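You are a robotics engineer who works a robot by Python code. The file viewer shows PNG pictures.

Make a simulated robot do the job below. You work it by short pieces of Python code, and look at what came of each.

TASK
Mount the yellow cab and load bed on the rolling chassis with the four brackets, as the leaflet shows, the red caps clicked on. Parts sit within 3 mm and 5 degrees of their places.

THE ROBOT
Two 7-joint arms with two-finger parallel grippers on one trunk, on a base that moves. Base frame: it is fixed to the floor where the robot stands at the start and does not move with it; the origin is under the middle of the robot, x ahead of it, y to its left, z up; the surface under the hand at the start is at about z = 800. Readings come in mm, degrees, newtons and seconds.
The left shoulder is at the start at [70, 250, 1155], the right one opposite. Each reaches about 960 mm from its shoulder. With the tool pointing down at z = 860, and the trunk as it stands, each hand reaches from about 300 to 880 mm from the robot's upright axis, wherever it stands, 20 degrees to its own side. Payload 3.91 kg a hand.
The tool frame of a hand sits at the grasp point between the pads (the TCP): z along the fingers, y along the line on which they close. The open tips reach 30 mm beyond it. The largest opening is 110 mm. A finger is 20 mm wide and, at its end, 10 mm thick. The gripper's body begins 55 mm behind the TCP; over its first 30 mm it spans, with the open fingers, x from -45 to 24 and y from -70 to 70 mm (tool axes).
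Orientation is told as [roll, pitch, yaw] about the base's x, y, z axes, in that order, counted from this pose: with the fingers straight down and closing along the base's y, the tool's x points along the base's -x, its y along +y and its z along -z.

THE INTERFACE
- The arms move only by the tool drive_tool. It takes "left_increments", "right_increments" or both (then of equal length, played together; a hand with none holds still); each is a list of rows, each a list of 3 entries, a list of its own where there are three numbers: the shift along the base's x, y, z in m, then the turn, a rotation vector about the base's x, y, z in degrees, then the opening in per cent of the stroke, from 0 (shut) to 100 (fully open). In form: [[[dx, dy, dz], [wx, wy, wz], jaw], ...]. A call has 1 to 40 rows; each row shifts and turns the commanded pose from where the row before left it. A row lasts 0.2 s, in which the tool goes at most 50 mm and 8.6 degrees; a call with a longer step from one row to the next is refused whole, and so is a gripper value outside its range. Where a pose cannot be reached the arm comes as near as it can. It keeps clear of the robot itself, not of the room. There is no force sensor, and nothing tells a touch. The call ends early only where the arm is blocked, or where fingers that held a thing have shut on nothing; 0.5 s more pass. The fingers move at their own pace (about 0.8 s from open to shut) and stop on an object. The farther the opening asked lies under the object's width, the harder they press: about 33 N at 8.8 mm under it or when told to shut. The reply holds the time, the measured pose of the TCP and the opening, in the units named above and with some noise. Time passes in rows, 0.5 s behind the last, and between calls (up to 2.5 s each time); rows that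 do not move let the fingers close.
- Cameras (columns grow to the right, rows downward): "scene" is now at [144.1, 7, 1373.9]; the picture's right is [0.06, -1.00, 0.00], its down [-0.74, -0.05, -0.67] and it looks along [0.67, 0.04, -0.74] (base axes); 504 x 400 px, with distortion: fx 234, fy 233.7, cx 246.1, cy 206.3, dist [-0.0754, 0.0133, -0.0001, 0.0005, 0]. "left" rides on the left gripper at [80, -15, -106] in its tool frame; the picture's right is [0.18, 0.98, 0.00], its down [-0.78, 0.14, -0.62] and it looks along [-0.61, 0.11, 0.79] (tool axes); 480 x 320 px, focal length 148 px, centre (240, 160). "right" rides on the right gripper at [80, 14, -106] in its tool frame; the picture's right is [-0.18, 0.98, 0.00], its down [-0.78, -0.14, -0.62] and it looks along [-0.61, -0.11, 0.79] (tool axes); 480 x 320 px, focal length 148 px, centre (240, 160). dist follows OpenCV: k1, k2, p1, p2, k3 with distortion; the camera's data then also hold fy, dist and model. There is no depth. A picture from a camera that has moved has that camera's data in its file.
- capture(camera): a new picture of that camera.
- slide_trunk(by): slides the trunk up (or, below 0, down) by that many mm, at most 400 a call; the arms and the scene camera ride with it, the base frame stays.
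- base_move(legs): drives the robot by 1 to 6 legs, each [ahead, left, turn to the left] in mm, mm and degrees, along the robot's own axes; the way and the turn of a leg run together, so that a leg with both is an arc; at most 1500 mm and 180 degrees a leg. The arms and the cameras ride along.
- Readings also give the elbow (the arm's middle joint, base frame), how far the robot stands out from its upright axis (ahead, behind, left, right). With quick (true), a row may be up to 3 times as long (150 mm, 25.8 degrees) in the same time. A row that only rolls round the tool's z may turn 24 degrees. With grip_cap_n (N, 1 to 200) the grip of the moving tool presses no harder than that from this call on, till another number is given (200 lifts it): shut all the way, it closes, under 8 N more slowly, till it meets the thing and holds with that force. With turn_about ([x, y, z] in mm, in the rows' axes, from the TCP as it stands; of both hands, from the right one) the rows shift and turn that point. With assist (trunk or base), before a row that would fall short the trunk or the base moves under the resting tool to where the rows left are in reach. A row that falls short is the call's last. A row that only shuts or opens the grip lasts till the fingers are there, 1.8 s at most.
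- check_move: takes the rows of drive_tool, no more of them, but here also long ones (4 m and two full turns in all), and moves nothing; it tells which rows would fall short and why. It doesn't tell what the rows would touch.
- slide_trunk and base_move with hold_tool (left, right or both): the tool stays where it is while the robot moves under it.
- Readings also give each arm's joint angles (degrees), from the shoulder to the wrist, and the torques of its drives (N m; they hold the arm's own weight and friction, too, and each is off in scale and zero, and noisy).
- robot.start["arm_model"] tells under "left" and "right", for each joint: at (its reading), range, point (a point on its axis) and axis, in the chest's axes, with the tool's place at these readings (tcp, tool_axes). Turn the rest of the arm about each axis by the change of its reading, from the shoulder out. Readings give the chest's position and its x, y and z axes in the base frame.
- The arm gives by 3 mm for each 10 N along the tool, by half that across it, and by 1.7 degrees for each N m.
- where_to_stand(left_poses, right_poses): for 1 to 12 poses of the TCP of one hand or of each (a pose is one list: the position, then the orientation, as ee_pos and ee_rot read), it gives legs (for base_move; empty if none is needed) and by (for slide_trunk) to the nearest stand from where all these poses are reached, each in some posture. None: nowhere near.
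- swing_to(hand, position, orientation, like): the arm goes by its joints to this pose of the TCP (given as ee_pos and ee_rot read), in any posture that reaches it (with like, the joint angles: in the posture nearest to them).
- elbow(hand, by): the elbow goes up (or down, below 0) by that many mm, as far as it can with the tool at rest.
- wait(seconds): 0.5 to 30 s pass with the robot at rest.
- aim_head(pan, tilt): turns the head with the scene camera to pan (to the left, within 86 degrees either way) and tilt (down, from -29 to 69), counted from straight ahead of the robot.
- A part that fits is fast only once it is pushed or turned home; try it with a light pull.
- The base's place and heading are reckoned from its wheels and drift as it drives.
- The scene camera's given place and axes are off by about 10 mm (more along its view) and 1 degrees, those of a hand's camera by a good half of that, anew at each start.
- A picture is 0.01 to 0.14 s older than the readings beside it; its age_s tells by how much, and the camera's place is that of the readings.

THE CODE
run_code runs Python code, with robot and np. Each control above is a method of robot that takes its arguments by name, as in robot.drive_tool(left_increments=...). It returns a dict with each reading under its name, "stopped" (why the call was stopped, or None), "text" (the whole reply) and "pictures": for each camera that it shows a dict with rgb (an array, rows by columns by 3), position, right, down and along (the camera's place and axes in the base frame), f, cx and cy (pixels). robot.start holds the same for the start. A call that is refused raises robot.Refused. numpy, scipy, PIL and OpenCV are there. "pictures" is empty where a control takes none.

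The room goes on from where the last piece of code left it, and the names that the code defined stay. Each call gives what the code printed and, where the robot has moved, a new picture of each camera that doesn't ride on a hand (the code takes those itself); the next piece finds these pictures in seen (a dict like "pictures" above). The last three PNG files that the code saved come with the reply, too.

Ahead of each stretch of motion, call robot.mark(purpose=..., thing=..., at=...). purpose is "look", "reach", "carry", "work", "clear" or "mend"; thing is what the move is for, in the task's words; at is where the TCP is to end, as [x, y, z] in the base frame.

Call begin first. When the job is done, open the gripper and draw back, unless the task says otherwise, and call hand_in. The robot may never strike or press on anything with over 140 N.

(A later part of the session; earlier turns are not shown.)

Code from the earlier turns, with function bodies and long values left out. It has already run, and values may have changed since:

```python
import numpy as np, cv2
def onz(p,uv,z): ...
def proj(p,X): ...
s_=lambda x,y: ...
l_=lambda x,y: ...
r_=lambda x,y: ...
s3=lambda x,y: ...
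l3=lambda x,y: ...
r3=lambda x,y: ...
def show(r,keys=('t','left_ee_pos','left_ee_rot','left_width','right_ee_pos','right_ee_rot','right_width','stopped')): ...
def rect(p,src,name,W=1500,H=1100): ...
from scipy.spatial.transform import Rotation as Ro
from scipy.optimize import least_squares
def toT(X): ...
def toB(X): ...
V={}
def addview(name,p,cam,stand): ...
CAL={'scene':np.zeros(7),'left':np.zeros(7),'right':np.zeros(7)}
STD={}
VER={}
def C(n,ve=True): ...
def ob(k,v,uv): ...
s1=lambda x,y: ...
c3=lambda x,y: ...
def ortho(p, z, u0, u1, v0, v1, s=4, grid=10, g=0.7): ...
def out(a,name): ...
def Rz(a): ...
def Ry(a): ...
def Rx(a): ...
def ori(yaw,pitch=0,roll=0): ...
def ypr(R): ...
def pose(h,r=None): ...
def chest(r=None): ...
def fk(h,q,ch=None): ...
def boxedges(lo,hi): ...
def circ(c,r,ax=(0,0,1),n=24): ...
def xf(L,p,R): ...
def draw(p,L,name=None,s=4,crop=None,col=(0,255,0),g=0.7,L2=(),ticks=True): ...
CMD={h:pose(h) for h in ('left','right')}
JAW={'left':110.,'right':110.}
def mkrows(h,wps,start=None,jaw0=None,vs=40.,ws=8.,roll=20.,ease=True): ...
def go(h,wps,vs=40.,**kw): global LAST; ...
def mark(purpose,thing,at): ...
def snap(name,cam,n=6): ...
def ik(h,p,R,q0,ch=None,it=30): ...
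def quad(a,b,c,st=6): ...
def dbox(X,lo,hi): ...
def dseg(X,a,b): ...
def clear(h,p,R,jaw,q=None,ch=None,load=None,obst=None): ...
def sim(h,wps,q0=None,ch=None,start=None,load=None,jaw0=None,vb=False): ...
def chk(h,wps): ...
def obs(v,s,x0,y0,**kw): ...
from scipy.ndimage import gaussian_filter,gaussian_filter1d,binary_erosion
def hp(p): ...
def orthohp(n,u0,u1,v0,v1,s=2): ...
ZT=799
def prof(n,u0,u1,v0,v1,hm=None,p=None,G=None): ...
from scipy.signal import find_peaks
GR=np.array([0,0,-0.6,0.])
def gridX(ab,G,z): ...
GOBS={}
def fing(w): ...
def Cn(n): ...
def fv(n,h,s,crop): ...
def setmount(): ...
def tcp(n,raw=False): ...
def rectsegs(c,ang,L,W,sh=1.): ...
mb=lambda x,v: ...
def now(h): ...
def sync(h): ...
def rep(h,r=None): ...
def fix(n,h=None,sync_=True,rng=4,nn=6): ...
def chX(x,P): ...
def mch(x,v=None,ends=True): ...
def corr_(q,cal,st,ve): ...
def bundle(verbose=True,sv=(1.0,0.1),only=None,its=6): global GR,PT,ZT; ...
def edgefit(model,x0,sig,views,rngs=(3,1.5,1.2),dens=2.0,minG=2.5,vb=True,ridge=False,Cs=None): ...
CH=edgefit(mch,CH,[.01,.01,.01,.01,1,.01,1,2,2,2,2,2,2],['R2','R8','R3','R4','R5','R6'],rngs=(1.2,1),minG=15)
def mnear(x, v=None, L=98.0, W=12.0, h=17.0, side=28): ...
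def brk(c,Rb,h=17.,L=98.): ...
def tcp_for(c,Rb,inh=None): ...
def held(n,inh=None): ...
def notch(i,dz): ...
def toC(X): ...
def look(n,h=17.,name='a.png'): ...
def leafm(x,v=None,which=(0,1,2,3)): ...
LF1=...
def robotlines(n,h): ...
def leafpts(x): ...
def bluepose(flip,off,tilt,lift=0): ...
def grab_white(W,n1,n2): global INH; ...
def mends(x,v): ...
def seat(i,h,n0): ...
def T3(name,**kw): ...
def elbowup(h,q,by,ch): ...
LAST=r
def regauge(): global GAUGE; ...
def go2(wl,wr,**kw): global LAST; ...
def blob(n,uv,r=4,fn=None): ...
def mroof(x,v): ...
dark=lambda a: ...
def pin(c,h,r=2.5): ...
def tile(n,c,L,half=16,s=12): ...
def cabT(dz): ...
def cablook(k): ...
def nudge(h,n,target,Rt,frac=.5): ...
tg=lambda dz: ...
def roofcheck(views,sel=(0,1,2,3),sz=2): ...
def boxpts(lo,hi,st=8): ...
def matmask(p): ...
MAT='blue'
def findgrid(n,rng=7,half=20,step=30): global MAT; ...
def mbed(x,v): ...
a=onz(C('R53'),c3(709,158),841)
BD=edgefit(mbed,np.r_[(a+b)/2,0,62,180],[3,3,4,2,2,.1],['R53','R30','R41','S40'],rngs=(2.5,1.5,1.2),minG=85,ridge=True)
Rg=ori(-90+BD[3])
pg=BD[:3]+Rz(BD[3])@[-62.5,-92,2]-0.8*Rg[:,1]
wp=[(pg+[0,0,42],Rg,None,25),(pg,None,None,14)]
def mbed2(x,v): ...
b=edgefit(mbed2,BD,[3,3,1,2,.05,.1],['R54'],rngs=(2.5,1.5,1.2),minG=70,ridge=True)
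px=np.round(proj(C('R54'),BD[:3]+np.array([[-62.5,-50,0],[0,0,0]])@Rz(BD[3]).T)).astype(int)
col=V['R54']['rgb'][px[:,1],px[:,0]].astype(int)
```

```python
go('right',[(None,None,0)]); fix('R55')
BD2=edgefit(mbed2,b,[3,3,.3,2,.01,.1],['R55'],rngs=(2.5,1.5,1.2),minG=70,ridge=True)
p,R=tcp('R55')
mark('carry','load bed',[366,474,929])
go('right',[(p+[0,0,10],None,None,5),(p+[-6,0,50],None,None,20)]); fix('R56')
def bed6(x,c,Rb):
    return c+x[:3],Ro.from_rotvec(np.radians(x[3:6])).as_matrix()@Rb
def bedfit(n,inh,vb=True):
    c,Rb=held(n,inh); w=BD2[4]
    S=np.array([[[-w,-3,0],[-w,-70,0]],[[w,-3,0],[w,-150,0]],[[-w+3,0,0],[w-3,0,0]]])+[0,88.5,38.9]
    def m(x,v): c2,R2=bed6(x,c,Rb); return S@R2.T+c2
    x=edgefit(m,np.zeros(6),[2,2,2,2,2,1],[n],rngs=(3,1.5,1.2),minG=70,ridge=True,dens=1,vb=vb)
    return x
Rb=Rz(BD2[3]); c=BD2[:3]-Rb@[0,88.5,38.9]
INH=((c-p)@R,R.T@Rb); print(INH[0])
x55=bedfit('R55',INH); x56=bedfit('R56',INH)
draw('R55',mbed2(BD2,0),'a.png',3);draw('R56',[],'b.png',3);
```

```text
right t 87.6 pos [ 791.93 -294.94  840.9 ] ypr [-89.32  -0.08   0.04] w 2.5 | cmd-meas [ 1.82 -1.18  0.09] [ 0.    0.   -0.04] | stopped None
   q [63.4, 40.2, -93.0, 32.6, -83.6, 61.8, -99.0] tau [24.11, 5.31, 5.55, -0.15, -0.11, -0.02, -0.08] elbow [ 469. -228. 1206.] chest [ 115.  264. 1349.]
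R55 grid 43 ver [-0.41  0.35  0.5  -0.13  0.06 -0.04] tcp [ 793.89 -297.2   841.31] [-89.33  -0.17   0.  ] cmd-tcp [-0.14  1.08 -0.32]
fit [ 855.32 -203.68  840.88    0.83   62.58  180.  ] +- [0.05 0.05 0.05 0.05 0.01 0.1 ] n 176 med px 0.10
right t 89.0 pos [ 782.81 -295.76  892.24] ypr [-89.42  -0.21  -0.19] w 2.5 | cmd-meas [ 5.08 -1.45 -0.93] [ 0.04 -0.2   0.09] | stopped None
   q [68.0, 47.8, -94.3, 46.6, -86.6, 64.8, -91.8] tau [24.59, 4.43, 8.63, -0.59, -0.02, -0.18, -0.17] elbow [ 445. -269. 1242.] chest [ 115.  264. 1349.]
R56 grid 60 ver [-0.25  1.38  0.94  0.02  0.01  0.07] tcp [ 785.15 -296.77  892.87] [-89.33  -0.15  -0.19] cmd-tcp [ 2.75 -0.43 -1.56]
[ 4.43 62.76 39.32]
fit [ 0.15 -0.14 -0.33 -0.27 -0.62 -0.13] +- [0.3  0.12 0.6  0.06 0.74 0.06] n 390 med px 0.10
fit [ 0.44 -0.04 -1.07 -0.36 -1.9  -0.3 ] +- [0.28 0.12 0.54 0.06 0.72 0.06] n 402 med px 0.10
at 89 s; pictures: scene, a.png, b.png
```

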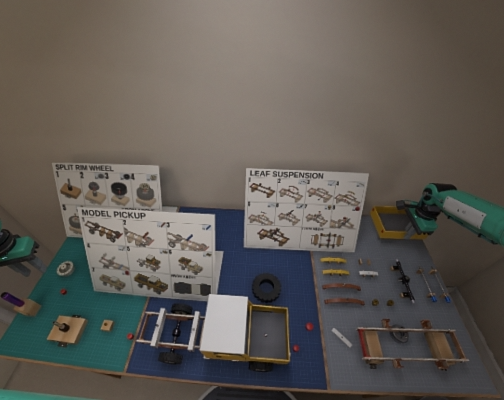

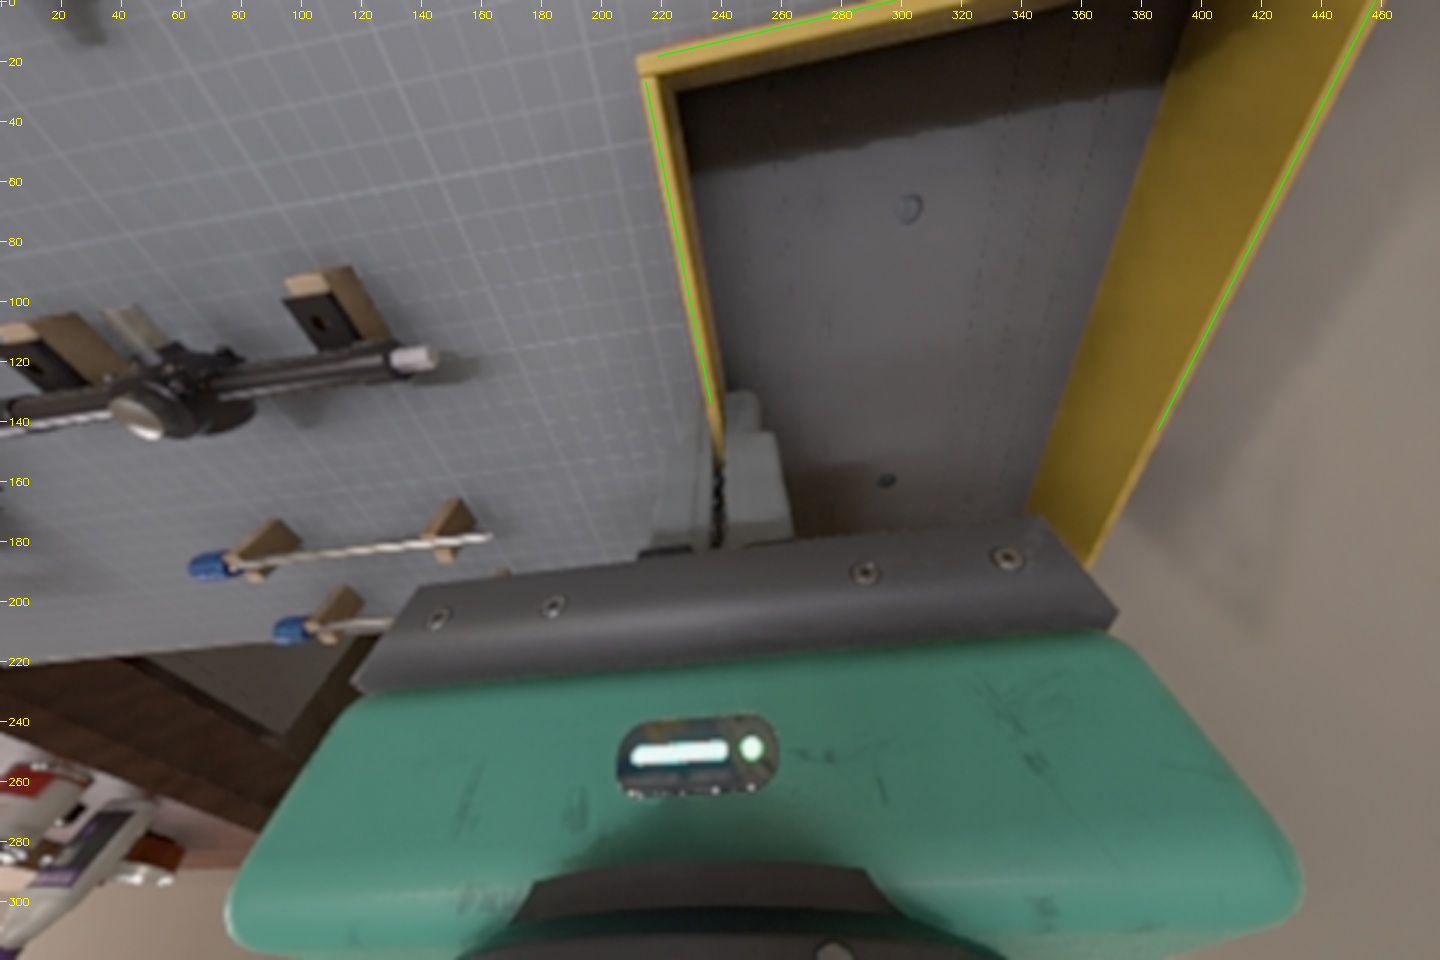

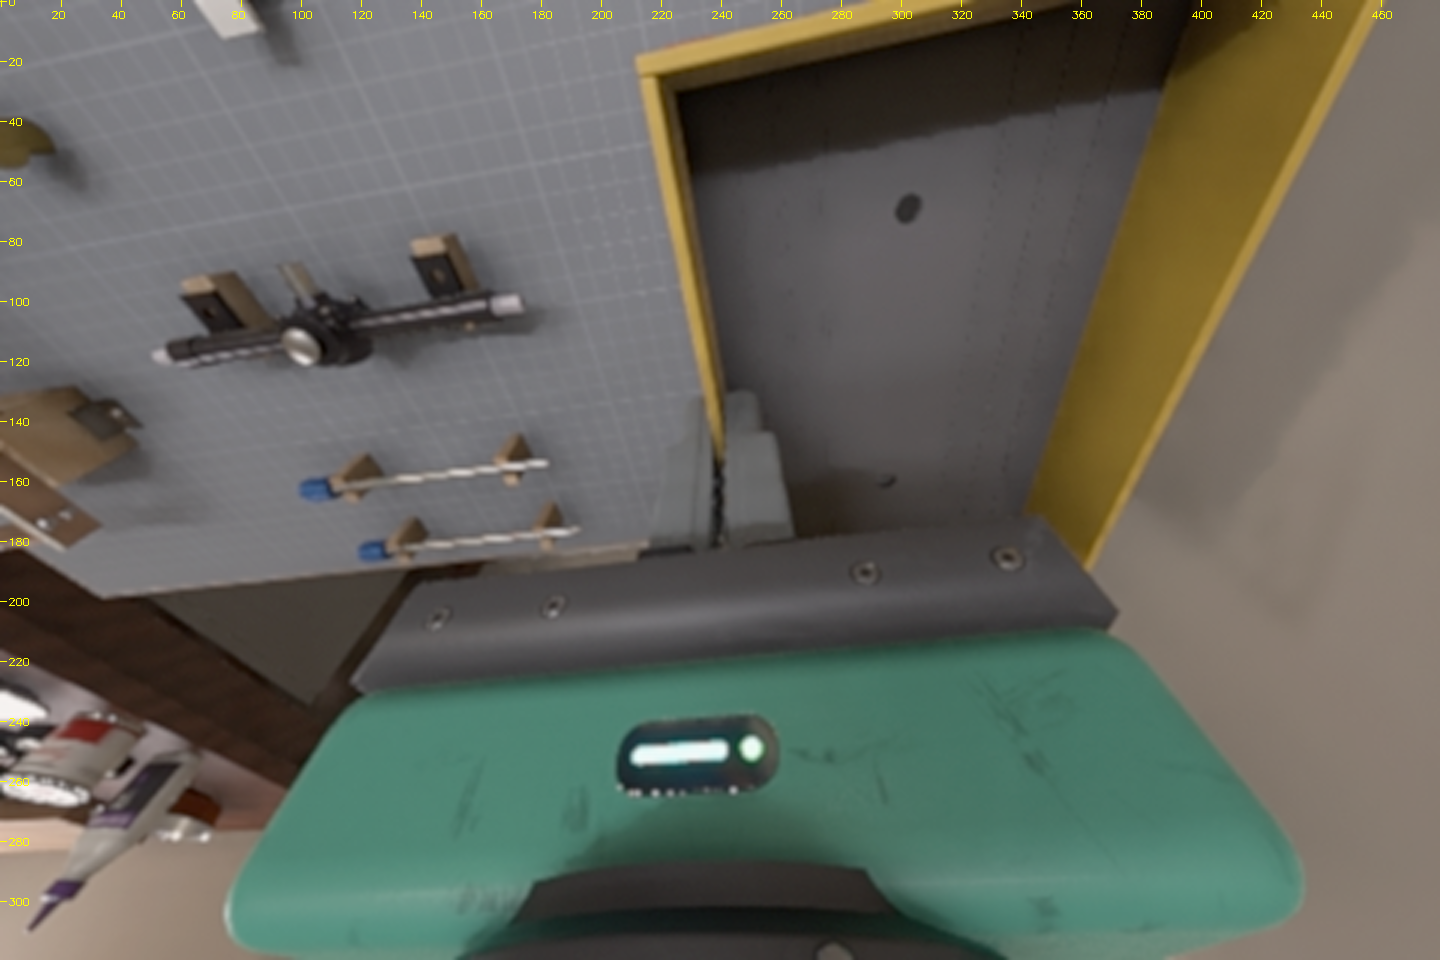

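```python
def edgepos(n,y,x0,x1):
    a=V[n]['rgb'].astype(float); g=(a[y-2:y+3,x0:x1,0]-a[y-2:y+3,x0:x1,2]).mean(0); g=(g-g[:2].mean())/(g[-2:].mean()-g[:2].mean()); return x1-.5-g.sum()
for y,x0,x1 in ((40,378,396),(100,358,376),(150,342,358),(40,436,452),(100,407,423)): print(y,[round(edgepos(n,y,x0,x1),2) for n in('R55','R56')])
hr=blob('R56',c3(908,208),7,dark); hf=blob('R55',c3(886,481),4.5,dark); print(hr,hf)
Hr=onz(C('R55'),hr,ZT+1.4); Hf=onz(C('R55'),hf,ZT+1.4); print(Hr,Hf,(Hr-c)@Rb,(Hf-c)@Rb)
p,R=tcp('R55')
ZB=13.7+2.7
def bedC(dz,dv=0): return chX(CH,[0,473.85-380+dv,ZB+dz])
pt,Rt=tcp_for(bedC(40,16),Rz(CH[1]-.2)); print(pt)
p0=CMD['right'][0]
wp=[([735,-285,965],None,None),([560,-60,1050],None,None),([410,250,1055],Rt,None),(np.r_[pt[:2]+[4,8],1055],None,None),(pt+[0,2,40],None,None,25),(pt,None,None,20)]
LOADB=([-86,0,-38],[95,128,43])
sim('right',wp,load=LOADB); chk('right',wp+[(pt-[0,16,42],None,None)])
```

```text
40 [np.float64(385.39), np.float64(385.24)]
100 [np.float64(365.04), np.float64(364.69)]
150 [np.float64(348.29), np.float64(348.22)]
40 [np.float64(440.8), np.float64(440.56)]
100 [np.float64(409.8), np.float64(409.81)]
[302.25  68.99] [294.99 160.27]
[ 856.46 -242.18  800.71] [ 857.75 -344.44  800.71] [ 0.59 49.98 -1.28] [  0.39 -52.28  -1.28]
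[365.53 486.62 968.14]
q [  65.  -17. -104.   97. -114.   87.   29.] elbow [ 520.  152. 1185.] 56 {'leaf1': (96, 'load', 55), 'leaf2': (19, 'load', 8), 'leaf3': (284, 'load', 55), 'wall': (38, 'load', 0), 'cab': (17, 'load', 55), 'green': (237, 'load', 55)}
34 every row is in reach
at 89 s; pictures: scene
```

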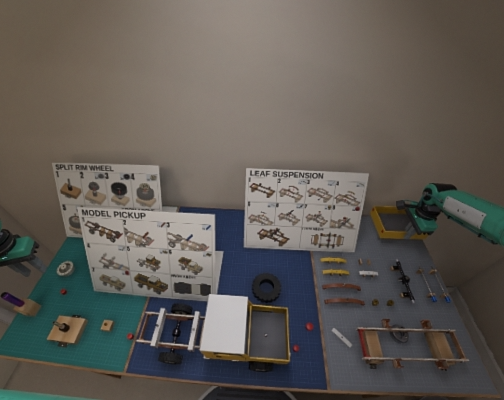

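```python
INH=((c+Rb@[0.4,0,0]-p)@R,INH[1])
wp[0]=([665,-280,980],None,None)
sim('right',wp,load=LOADB)
go('right',wp); fix('R57'); fix('S57')
c,Rb=held('R57'); print(toC(c)-[0,0,ZB],Ro.from_matrix(Rz(-CH[1])@Rb).as_euler('xyz',degrees=True))
def bedlines(c,Rb): return xf(boxedges([-64,-89.5,-2.7],[64,90,38.9])+[circ([0,50,0],3.4),circ([0,-50,0],3.4),np.array([[-64,-89.5,39],[-64,-89.5,73],[64,-89.5,73],[64,-89.5,39]])],c,Rb)
draw('R57',bedlines(c,Rb),'a.png',3);draw('S57',bedlines(c,Rb),'b.png',7,(110,250,310,400));
```

```text
q [  64.  -17. -104.   97. -115.   88.   28.] elbow [ 519.  151. 1182.] 57 {'leaf1': (96, 'load', 56), 'leaf2': (59, 'load', 9), 'leaf3': (284, 'load', 56), 'wall': (43, 'load', 0), 'cab': (17, 'load', 56), 'green': (237, 'load', 56)}
right t 96.4 pos [366.23 488.83 968.21] ypr [-90.86   0.21  -0.01] w 2.5 | cmd-meas [-0.7  -2.21 -0.07] [-0.38 -0.01 -0.13] | stopped None
   q [66.0, -17.1, -104.5, 97.3, -114.1, 86.2, 29.2] tau [17.08, -8.13, 11.32, 4.86, -0.11, -0.11, -0.16] elbow [ 522.  153. 1188.] chest [ 116.  267. 1348.]
R57 grid 1 ver [ 0.03  0.02  0.02 -0.   -0.    0.  ] tcp [368.37 486.18 968.29] [-90.82   0.25   0.01] cmd-tcp [-2.84  0.44 -0.15]
S57 grid 26 ver [-0.31  0.02  0.62 -0.01  0.   -0.02]
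[  3.24 489.91  40.19] [ 0.42 -0.01 -0.03]
at 96 s; pictures: scene, a.png, b.png
```

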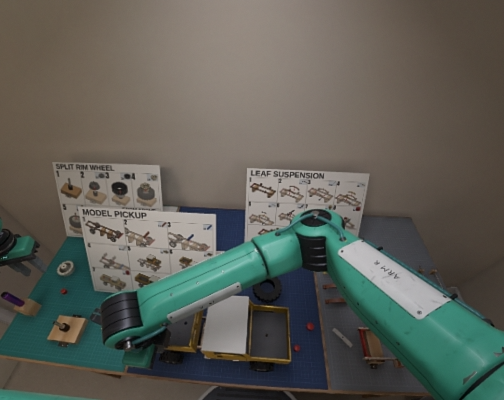

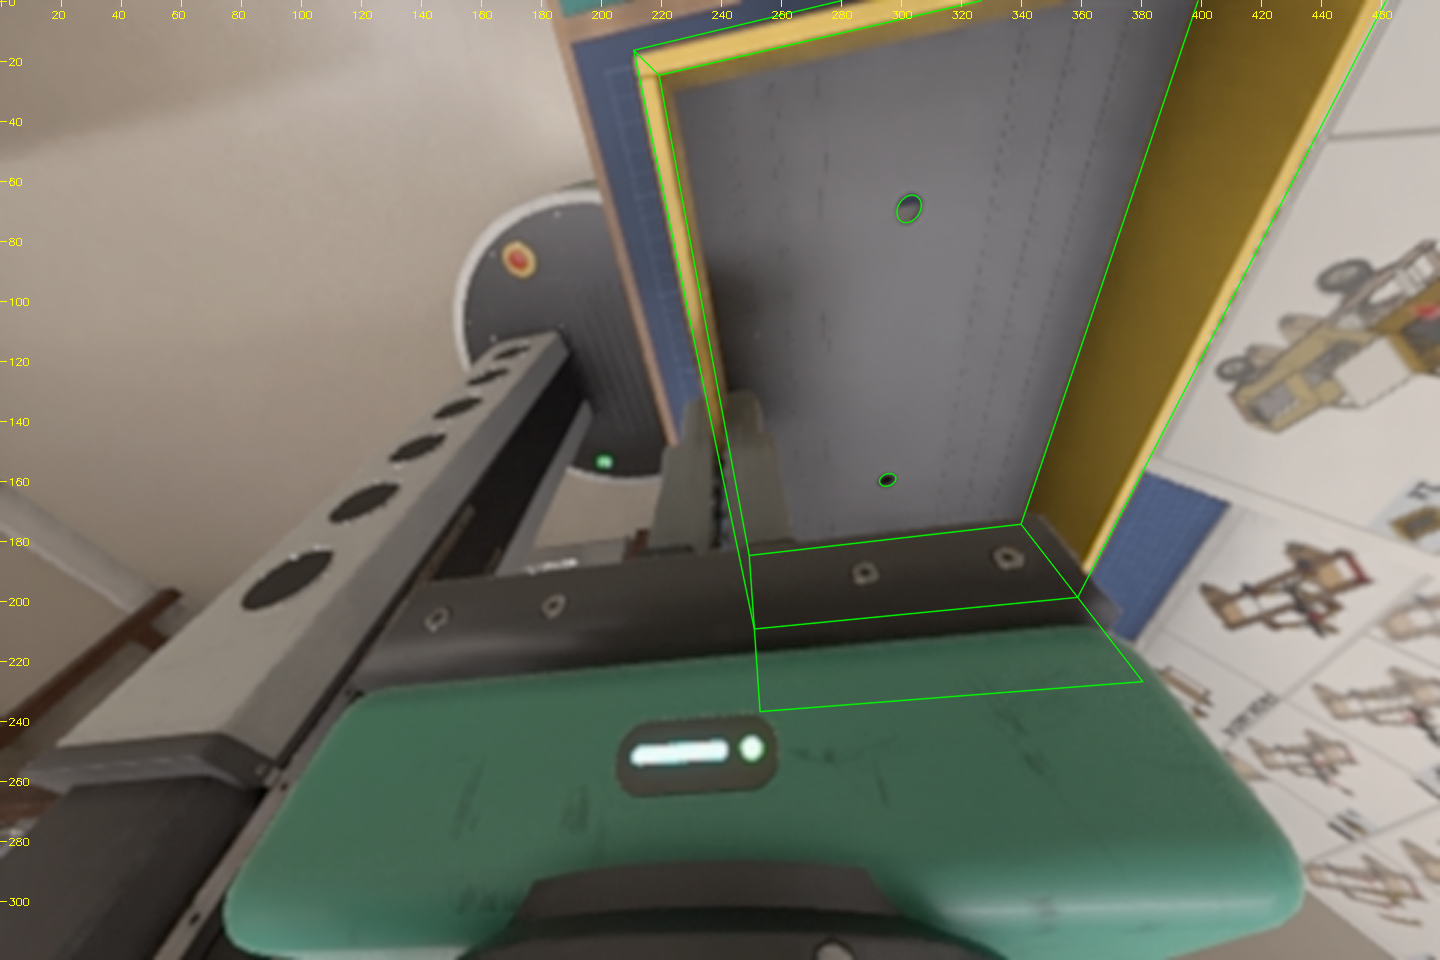

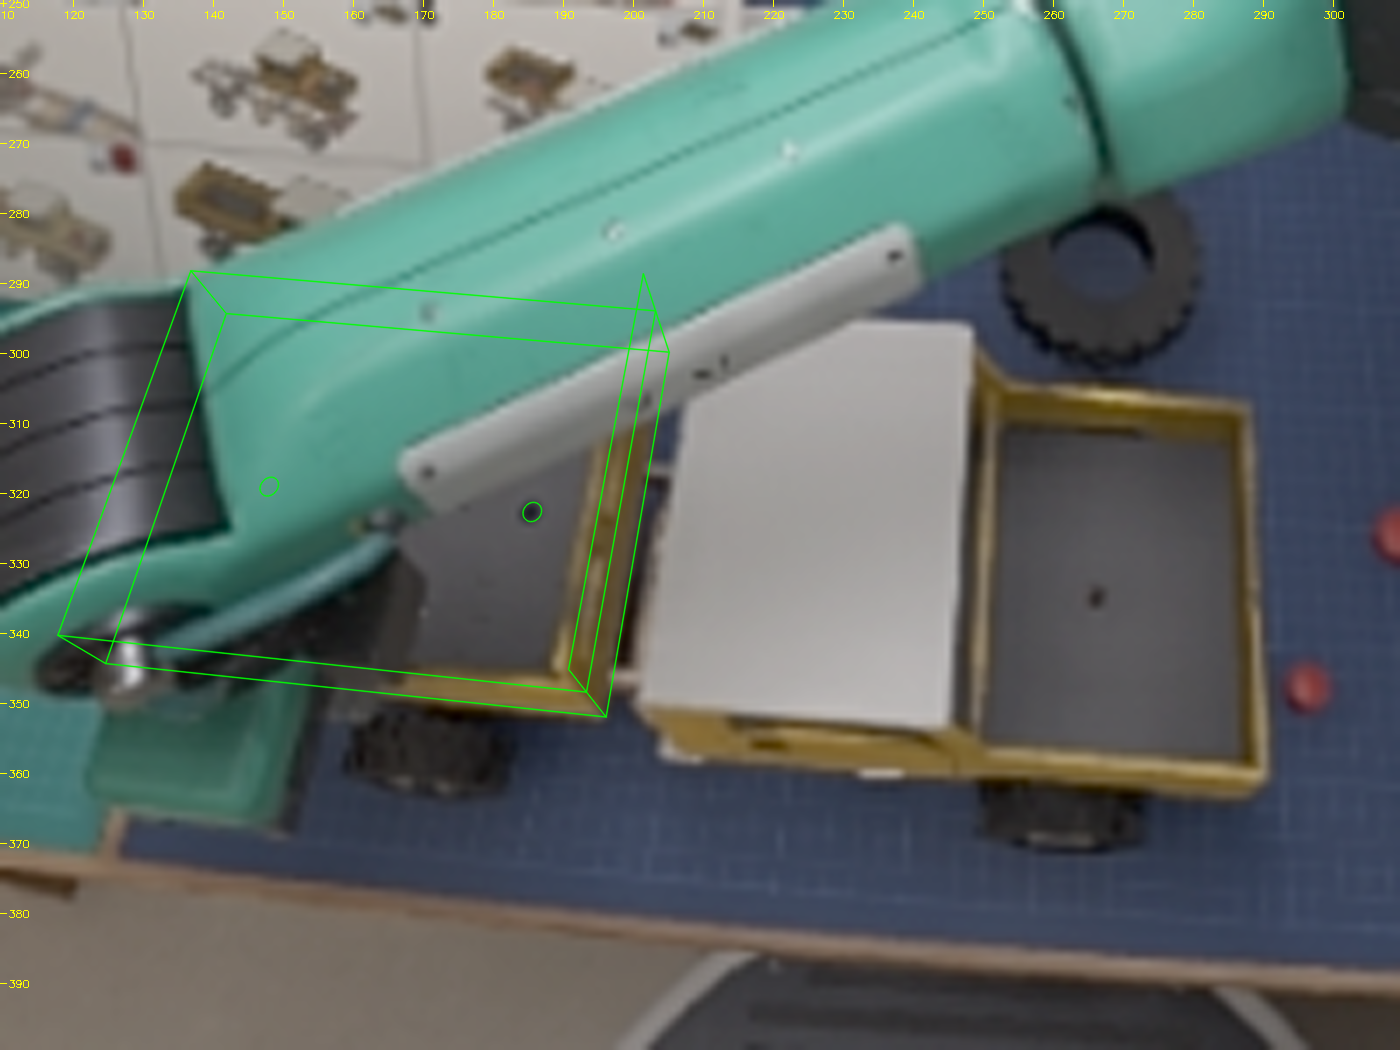

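```python
def gl(a0,b0,a1,b1): return gridX([[a0,b0],[a1,b1]],GR,ZT)
ME=edgefit(lambda x,v:np.array([gl(x[0],440,x[0],600),gl(325,x[1],380,x[1])]),[322,606],[2,2],['R25','R29','R37','R21'],rngs=(2,1),minG=8)
def footsegs(x): return np.array([[[640,x[1]+1.1,x[2]],[x[0]-2,x[1],x[2]]],[[x[0],x[1]+2,x[2]],[x[0]+.6,x[1]+50,x[2]]]])
def poseLines(n,extra=None):
    q=V[n]; cam=lambda e:corr_(q,CAL[q['cam']],STD.get(q['stand']),e)
    e=np.zeros(6); im=q['rgb'].astype(np.float32)
    segs=[(gl(ME[0],450,ME[0],602),0),(gl(324,ME[1],342,ME[1]),0),(gl(332,500,332,594),1)]+[(gl(333.5,b,340,b),1) for b in np.arange(596,525,-10)]+[(s,0) for s in leafm(LF1,None,(0,))[1:4]]
    for rng in (2,1.2):
        p=cam(e); D=[]
        for sg,ridge in segs:
            uv=proj(p,sg); Ln=np.linalg.norm(uv[1]-uv[0]); nrm=np.array([uv[0,1]-uv[1,1],uv[1,0]-uv[0,0]])/Ln; m=int(np.clip(Ln/1.2,2,12))
            for t in (np.arange(m)+.5)/m:
                X=sg[0]+t*(sg[1]-sg[0]); u=proj(p,X)
                if not(3<u[0]<476 and 3<u[1]<316): continue
                ds=np.arange(-rng-1,rng+1.01,.1); P_=(u+ds[:,None]*nrm).astype(np.float32); pr=cv2.remap(im,P_[None,:,0],P_[None,:,1],cv2.INTER_CUBIC)[0]
                if ((pr[:,0]-pr[:,2])>55).any(): continue
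                g=gaussian_filter1d(pr.mean(1),5) if ridge else np.linalg.norm(gaussian_filter1d(pr,4,axis=0,order=1),axis=1)*10
                i=g[10:-10].argmax()
                if i in(0,len(g)-21) or (not ridge and g[10+i]<8): continue
                D.append((X,u+ds[10+i]*nrm,nrm))
        X,U,Nn=map(np.array,zip(*D))
        f=lambda e:np.r_[((proj(cam(e),X)-U)*Nn).sum(1)/.35,e/np.array([1,1,1,.08,.08,.08])]
        s=least_squares(f,e,loss='soft_l1'); e=s.x
    VER[n]=e; GOBS[n]=(np.zeros((0,2)),np.zeros((0,2))); print(n,'lines',len(D),e,'+-',np.sqrt(np.diag(np.linalg.inv(s.jac.T@s.jac))),'med',.35*np.median(abs(s.fun[:len(D)])))
def bedlook(k,hole=True):
    n=f'R{k}'; s=f'S{k}'
    if n not in V: snap(n,'right',10)
    poseLines(n); print('cmd-tcp',CMD['right'][0]-tcp(n)[0]); CMD['right']=tcp(n); fix(s,nn=10); c,Rb=held(n)
    print('held',toC(c)-[0,0,ZB],Ro.from_matrix(Rz(-CH[1])@Rb).as_euler('xyz',degrees=True),'front',toC(c+Rb@[0,-50,0]),'rear',toC(c+Rb@[0,50,0]))
    hfm=c+Rb@[0,-50,-1.3]
    if hole: print('scene hole',toC(onz(C(s),blob(s,proj(C(s),hfm),3,dark),hfm[2])))
    out(np.hstack([tile(n,c+Rb@[0,50,0],[circ(c+Rb@[0,50,0],3.4)],10,22),tile(n,hfm,[circ(c+Rb@[0,-50,0],3.4)],10,22),tile(s,hfm,[circ(c+Rb@[0,-50,0],3.4)],10,22)]),'a.png')
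    draw(s,bedlines(c,Rb),'b.png',10,(150,290,260,380))
bedlook(57)
c,Rb=held('R57'); uv=blob('R57',c3(887,480),4.5,dark); print((onz(C('R57'),uv,(c+Rb@[0,-50,-1.3])[2])-c)@Rb)
```

```text
fit [322.   607.92] +- [2.   0.05] n 94 med px 0.10
R57 lines 51 [ 0.04 -0.01 -0.02  0.01 -0.03 -0.07] +- [0.43 0.37 0.67 0.08 0.08 0.05] med 0.11089118912485646
cmd-tcp [ 0.03 -0.02  0.06]
S57 grid 26 ver [-0.32  0.02  0.64 -0.01  0.   -0.02]
held [  3.23 489.86  40.17] [ 0.44 -0.04 -0.1 ] front [  3.14 439.86  56.19] rear [  3.32 539.86  56.95]
scene hole [  3.16 440.98  54.89]
[ -0.02 -51.15  -1.29]
at 96 s; pictures: a.png, b.png
```

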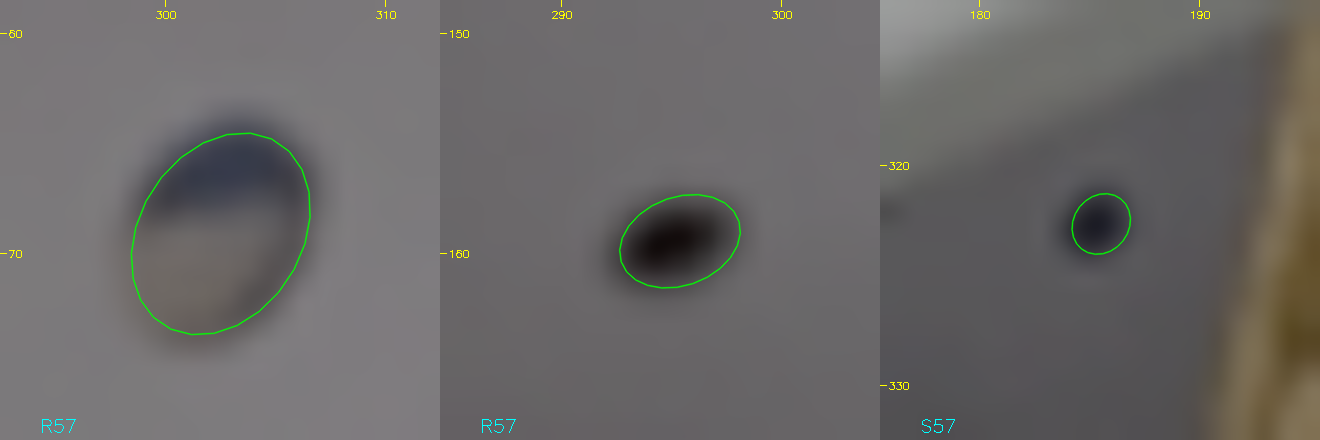

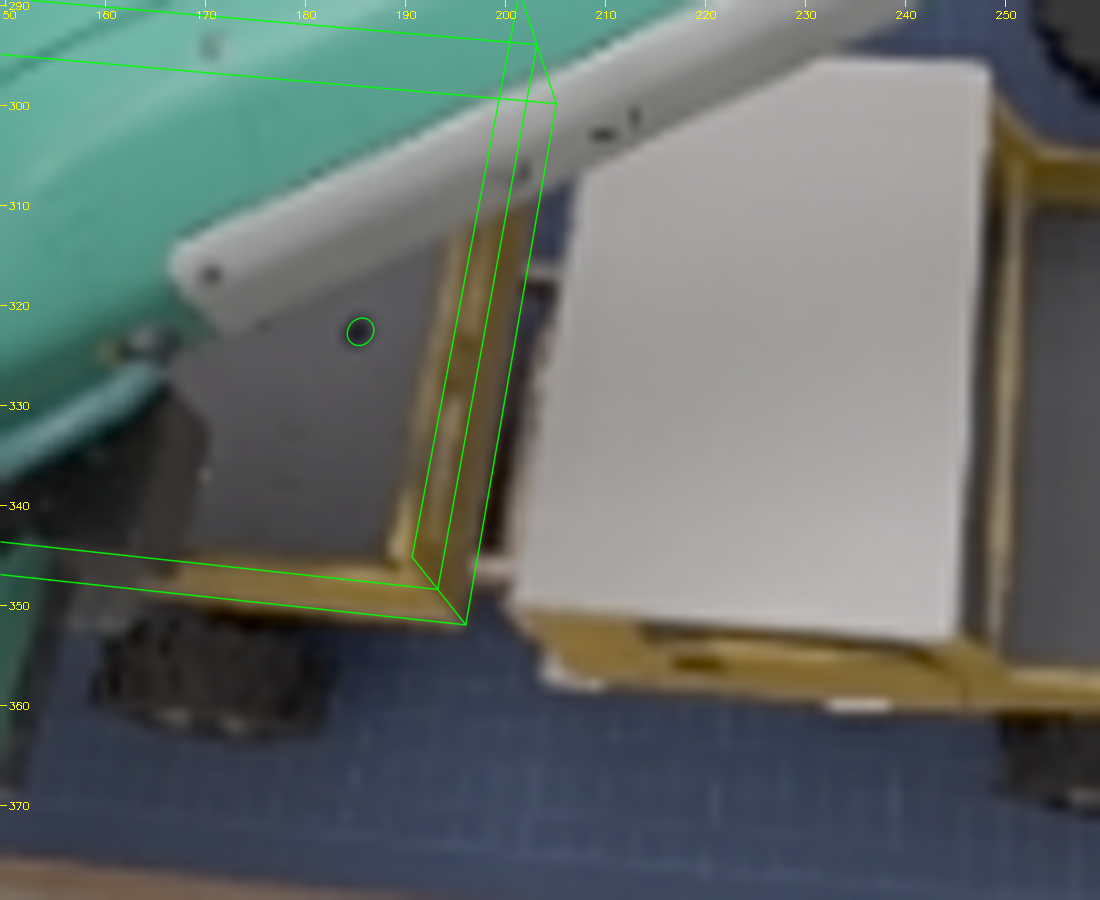

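```python
import inspect
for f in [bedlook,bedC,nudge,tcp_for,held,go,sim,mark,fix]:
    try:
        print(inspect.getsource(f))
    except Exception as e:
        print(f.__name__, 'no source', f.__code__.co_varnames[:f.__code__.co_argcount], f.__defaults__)
print(CMD, JAW)
r=bedlook(58)
print(r)
```

```text
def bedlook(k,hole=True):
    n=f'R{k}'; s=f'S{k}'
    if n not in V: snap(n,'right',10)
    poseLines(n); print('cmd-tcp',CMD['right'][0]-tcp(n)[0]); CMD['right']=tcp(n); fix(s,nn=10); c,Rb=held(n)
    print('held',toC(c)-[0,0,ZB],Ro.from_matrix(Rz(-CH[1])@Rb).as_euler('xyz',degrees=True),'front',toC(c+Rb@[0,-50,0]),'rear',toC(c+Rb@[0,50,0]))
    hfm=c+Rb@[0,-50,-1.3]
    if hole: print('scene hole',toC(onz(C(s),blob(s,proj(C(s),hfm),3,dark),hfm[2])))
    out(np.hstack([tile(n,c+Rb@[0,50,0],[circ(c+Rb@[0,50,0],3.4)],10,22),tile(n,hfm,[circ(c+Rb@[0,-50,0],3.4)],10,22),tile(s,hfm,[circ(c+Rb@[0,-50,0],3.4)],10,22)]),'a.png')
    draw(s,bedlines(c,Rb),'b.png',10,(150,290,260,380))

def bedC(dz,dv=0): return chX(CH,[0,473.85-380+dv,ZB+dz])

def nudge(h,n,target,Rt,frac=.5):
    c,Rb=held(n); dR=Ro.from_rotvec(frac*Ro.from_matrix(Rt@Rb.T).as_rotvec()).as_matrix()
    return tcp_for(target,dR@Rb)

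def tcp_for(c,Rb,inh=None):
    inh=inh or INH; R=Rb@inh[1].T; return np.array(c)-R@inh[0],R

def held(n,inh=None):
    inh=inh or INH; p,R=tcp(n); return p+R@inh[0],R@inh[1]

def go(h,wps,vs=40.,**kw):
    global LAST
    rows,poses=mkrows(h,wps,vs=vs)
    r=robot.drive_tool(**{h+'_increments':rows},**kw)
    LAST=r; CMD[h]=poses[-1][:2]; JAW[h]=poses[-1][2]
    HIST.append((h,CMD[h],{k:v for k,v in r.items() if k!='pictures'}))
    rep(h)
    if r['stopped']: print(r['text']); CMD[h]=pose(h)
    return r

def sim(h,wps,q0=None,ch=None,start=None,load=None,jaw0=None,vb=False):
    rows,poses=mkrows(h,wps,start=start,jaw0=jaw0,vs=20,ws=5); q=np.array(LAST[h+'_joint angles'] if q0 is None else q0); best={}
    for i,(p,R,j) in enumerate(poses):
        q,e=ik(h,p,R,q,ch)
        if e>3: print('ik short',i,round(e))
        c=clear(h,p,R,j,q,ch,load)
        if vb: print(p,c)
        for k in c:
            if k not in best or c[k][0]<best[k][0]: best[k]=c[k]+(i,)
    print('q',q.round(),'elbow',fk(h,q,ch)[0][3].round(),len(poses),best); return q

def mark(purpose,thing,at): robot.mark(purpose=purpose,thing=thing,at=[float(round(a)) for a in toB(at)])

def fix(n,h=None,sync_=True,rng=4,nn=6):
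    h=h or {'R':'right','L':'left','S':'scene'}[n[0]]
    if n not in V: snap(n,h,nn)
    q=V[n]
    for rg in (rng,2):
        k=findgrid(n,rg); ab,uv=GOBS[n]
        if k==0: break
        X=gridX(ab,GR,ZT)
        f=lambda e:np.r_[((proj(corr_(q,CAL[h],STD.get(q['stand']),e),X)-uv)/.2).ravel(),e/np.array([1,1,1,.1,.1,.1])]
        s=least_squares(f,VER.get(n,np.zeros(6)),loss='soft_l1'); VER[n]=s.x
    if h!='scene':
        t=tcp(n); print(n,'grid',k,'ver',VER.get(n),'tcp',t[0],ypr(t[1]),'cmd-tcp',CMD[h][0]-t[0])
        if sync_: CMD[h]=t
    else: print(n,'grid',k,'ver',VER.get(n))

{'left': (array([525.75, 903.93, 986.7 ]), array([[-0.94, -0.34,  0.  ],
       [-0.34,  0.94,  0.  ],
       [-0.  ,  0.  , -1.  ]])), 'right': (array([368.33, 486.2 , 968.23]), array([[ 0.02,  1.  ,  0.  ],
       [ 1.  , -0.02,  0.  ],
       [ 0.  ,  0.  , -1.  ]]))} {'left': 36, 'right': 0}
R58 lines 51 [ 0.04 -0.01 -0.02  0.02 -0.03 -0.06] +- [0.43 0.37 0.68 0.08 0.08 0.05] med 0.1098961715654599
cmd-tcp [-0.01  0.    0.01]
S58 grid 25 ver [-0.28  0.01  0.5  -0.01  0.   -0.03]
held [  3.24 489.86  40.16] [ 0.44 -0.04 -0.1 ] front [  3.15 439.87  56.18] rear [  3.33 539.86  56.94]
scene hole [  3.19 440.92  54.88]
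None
at 96 s; pictures: a.png, b.png
```

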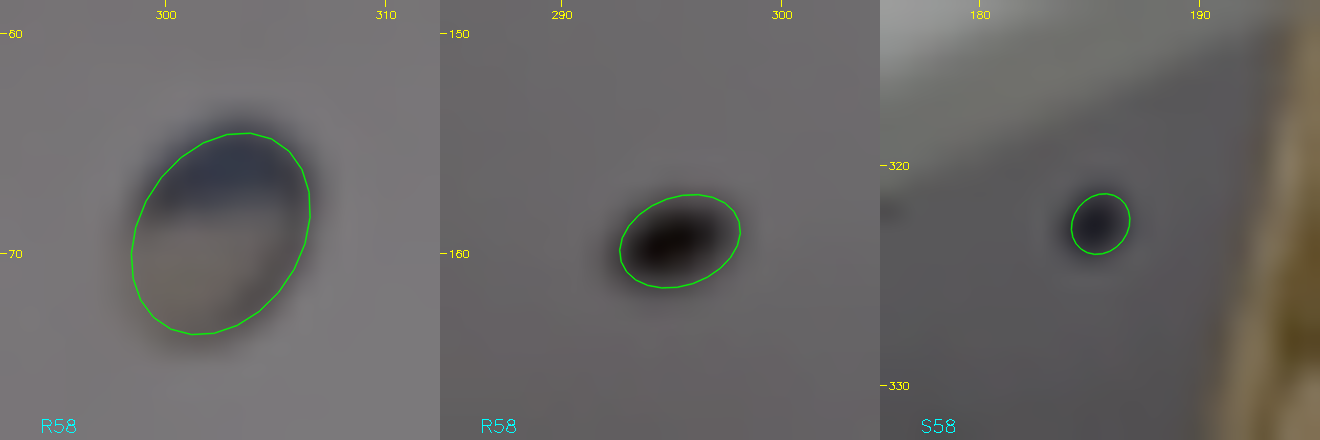

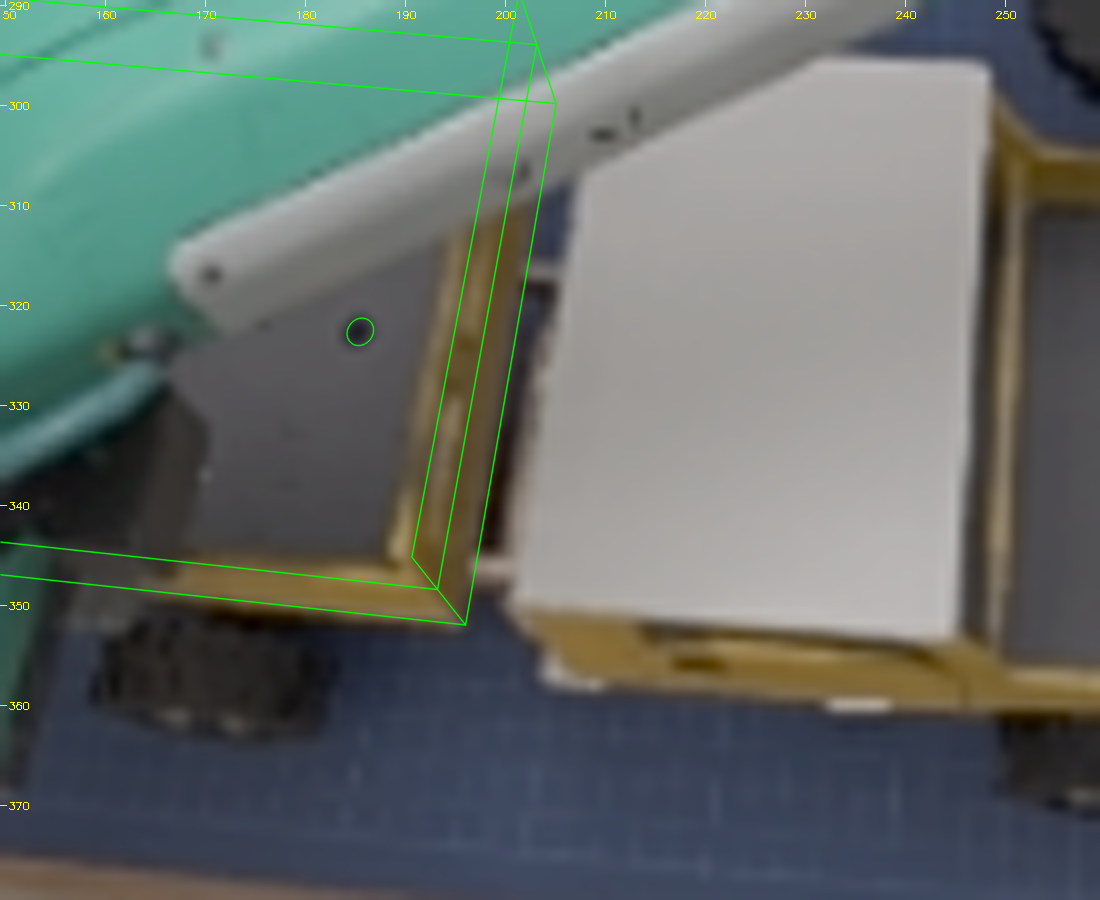

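```python
Rt=Rz(CH[1]-.2)
w1=nudge('right','R58',bedC(21,7),Rt,.4); w2=nudge('right','R58',bedC(15,0.0),Rt,.6)
print(w1[0],w2[0],ypr(w2[1]))
mark('carry','load bed',tcp_for(bedC(0),Rt)[0])
go('right',[(w1[0],w1[1],0,12),(w2[0],w2[1],0,5)])
bedlook(59)
print(LAST['right_joint torques'] if 'right_joint torques' in LAST else [k for k in LAST])
```

```text
[365.01 477.38 949.09] [364.94 470.46 943.11] [-90.95   0.     0.02]
right t 97.6 pos [362.27 470.76 942.74] ypr [-90.78  -0.21   0.23] w 2.5 | cmd-meas [ 2.68 -0.29  0.37] [ 0.22  0.21 -0.17] | stopped None
   q [64.5, -15.4, -107.5, 98.5, -116.3, 84.6, 30.1] tau [17.13, -8.15, 11.15, 4.93, -0.15, 0.02, -0.18] elbow [ 526.  138. 1183.] chest [ 116.  266. 1348.]
R59 lines 50 [-0.52 -0.16 -0.38  0.   -0.01 -0.09] +- [0.39 0.34 0.75 0.08 0.08 0.05] med 0.10138153423081657
cmd-tcp [1.19 2.5  0.7 ]
S59 grid 26 ver [-0.25  0.02  0.61 -0.01  0.   -0.02]
held [ -1.   471.33  14.56] [-0.   -0.26 -0.05] front [ -1.04 421.33  30.96] rear [ -0.95 521.33  30.96]
scene hole [ -0.44 420.52  29.66]
[17.13, -8.15, 11.15, 4.93, -0.15, 0.02, -0.18]
at 98 s; pictures: scene, a.png, b.png
```

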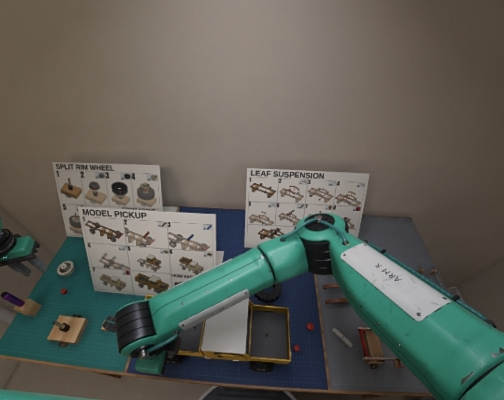

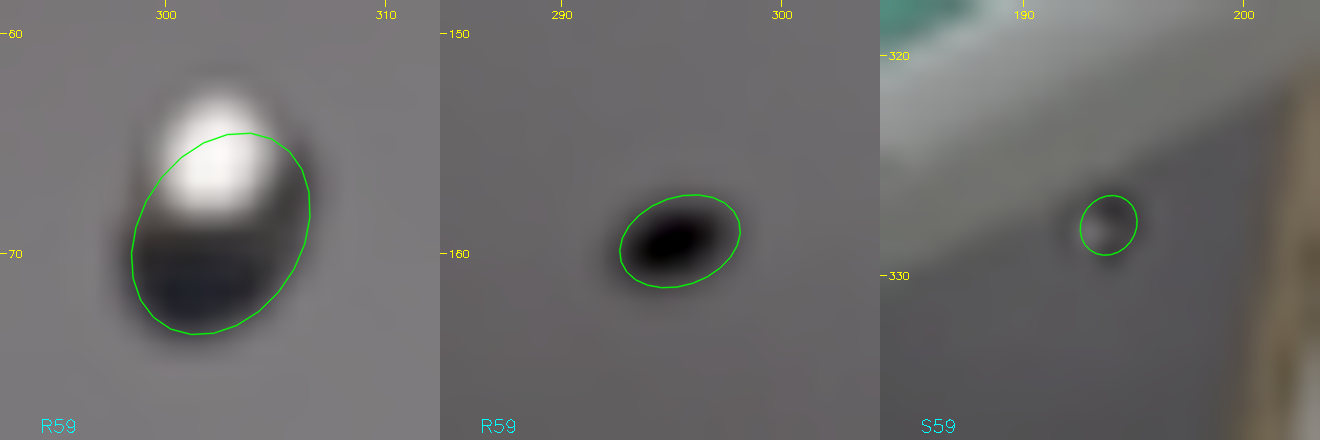

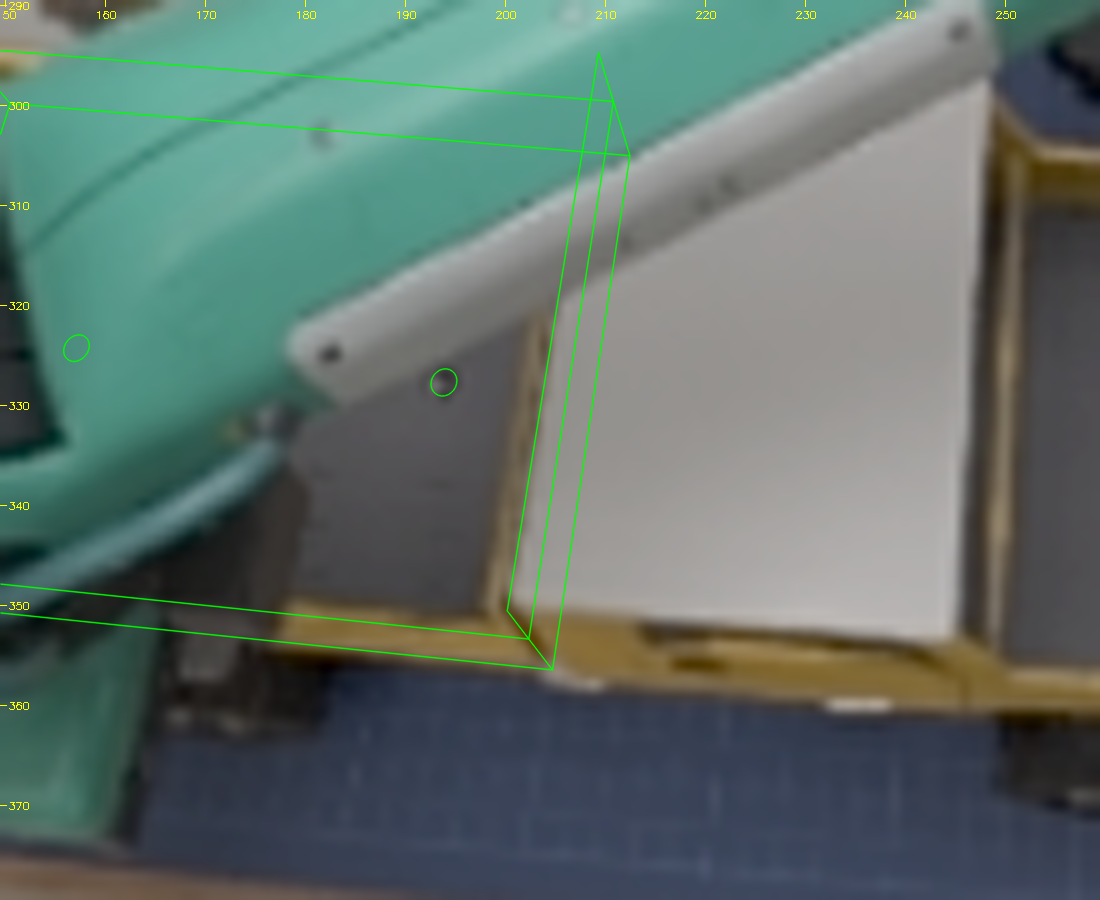

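```python
c,Rb=held('R59')
P3=chX(CH,[-0.3,423.74-380,13.6]); P4=chX(CH,[0.21,523.93-380,13.7])
def pinl(P): return [circ(P+[0,0,12],1.5),circ(P+[0,0,9],2.5),circ(P,2.5)]
out(np.hstack([tile('R59',c+Rb@[0,50,0],[circ(c+Rb@[0,50,0],3.4)]+pinl(P4),12,18),tile('R59',c+Rb@[0,50,0],[],12,18),tile('R58',held('R58')[0]+Rb@[0,50,0],[],12,18)]),'a.png')
draw('R59',bedlines(c,Rb),'b.png',3)
try: roofcheck(['R59'])
except Exception as e: print(e)
```

```text
roof [ -0.36 229.83   0.61] 0.13886420289250556
at 98 s; pictures: a.png, b.png
```

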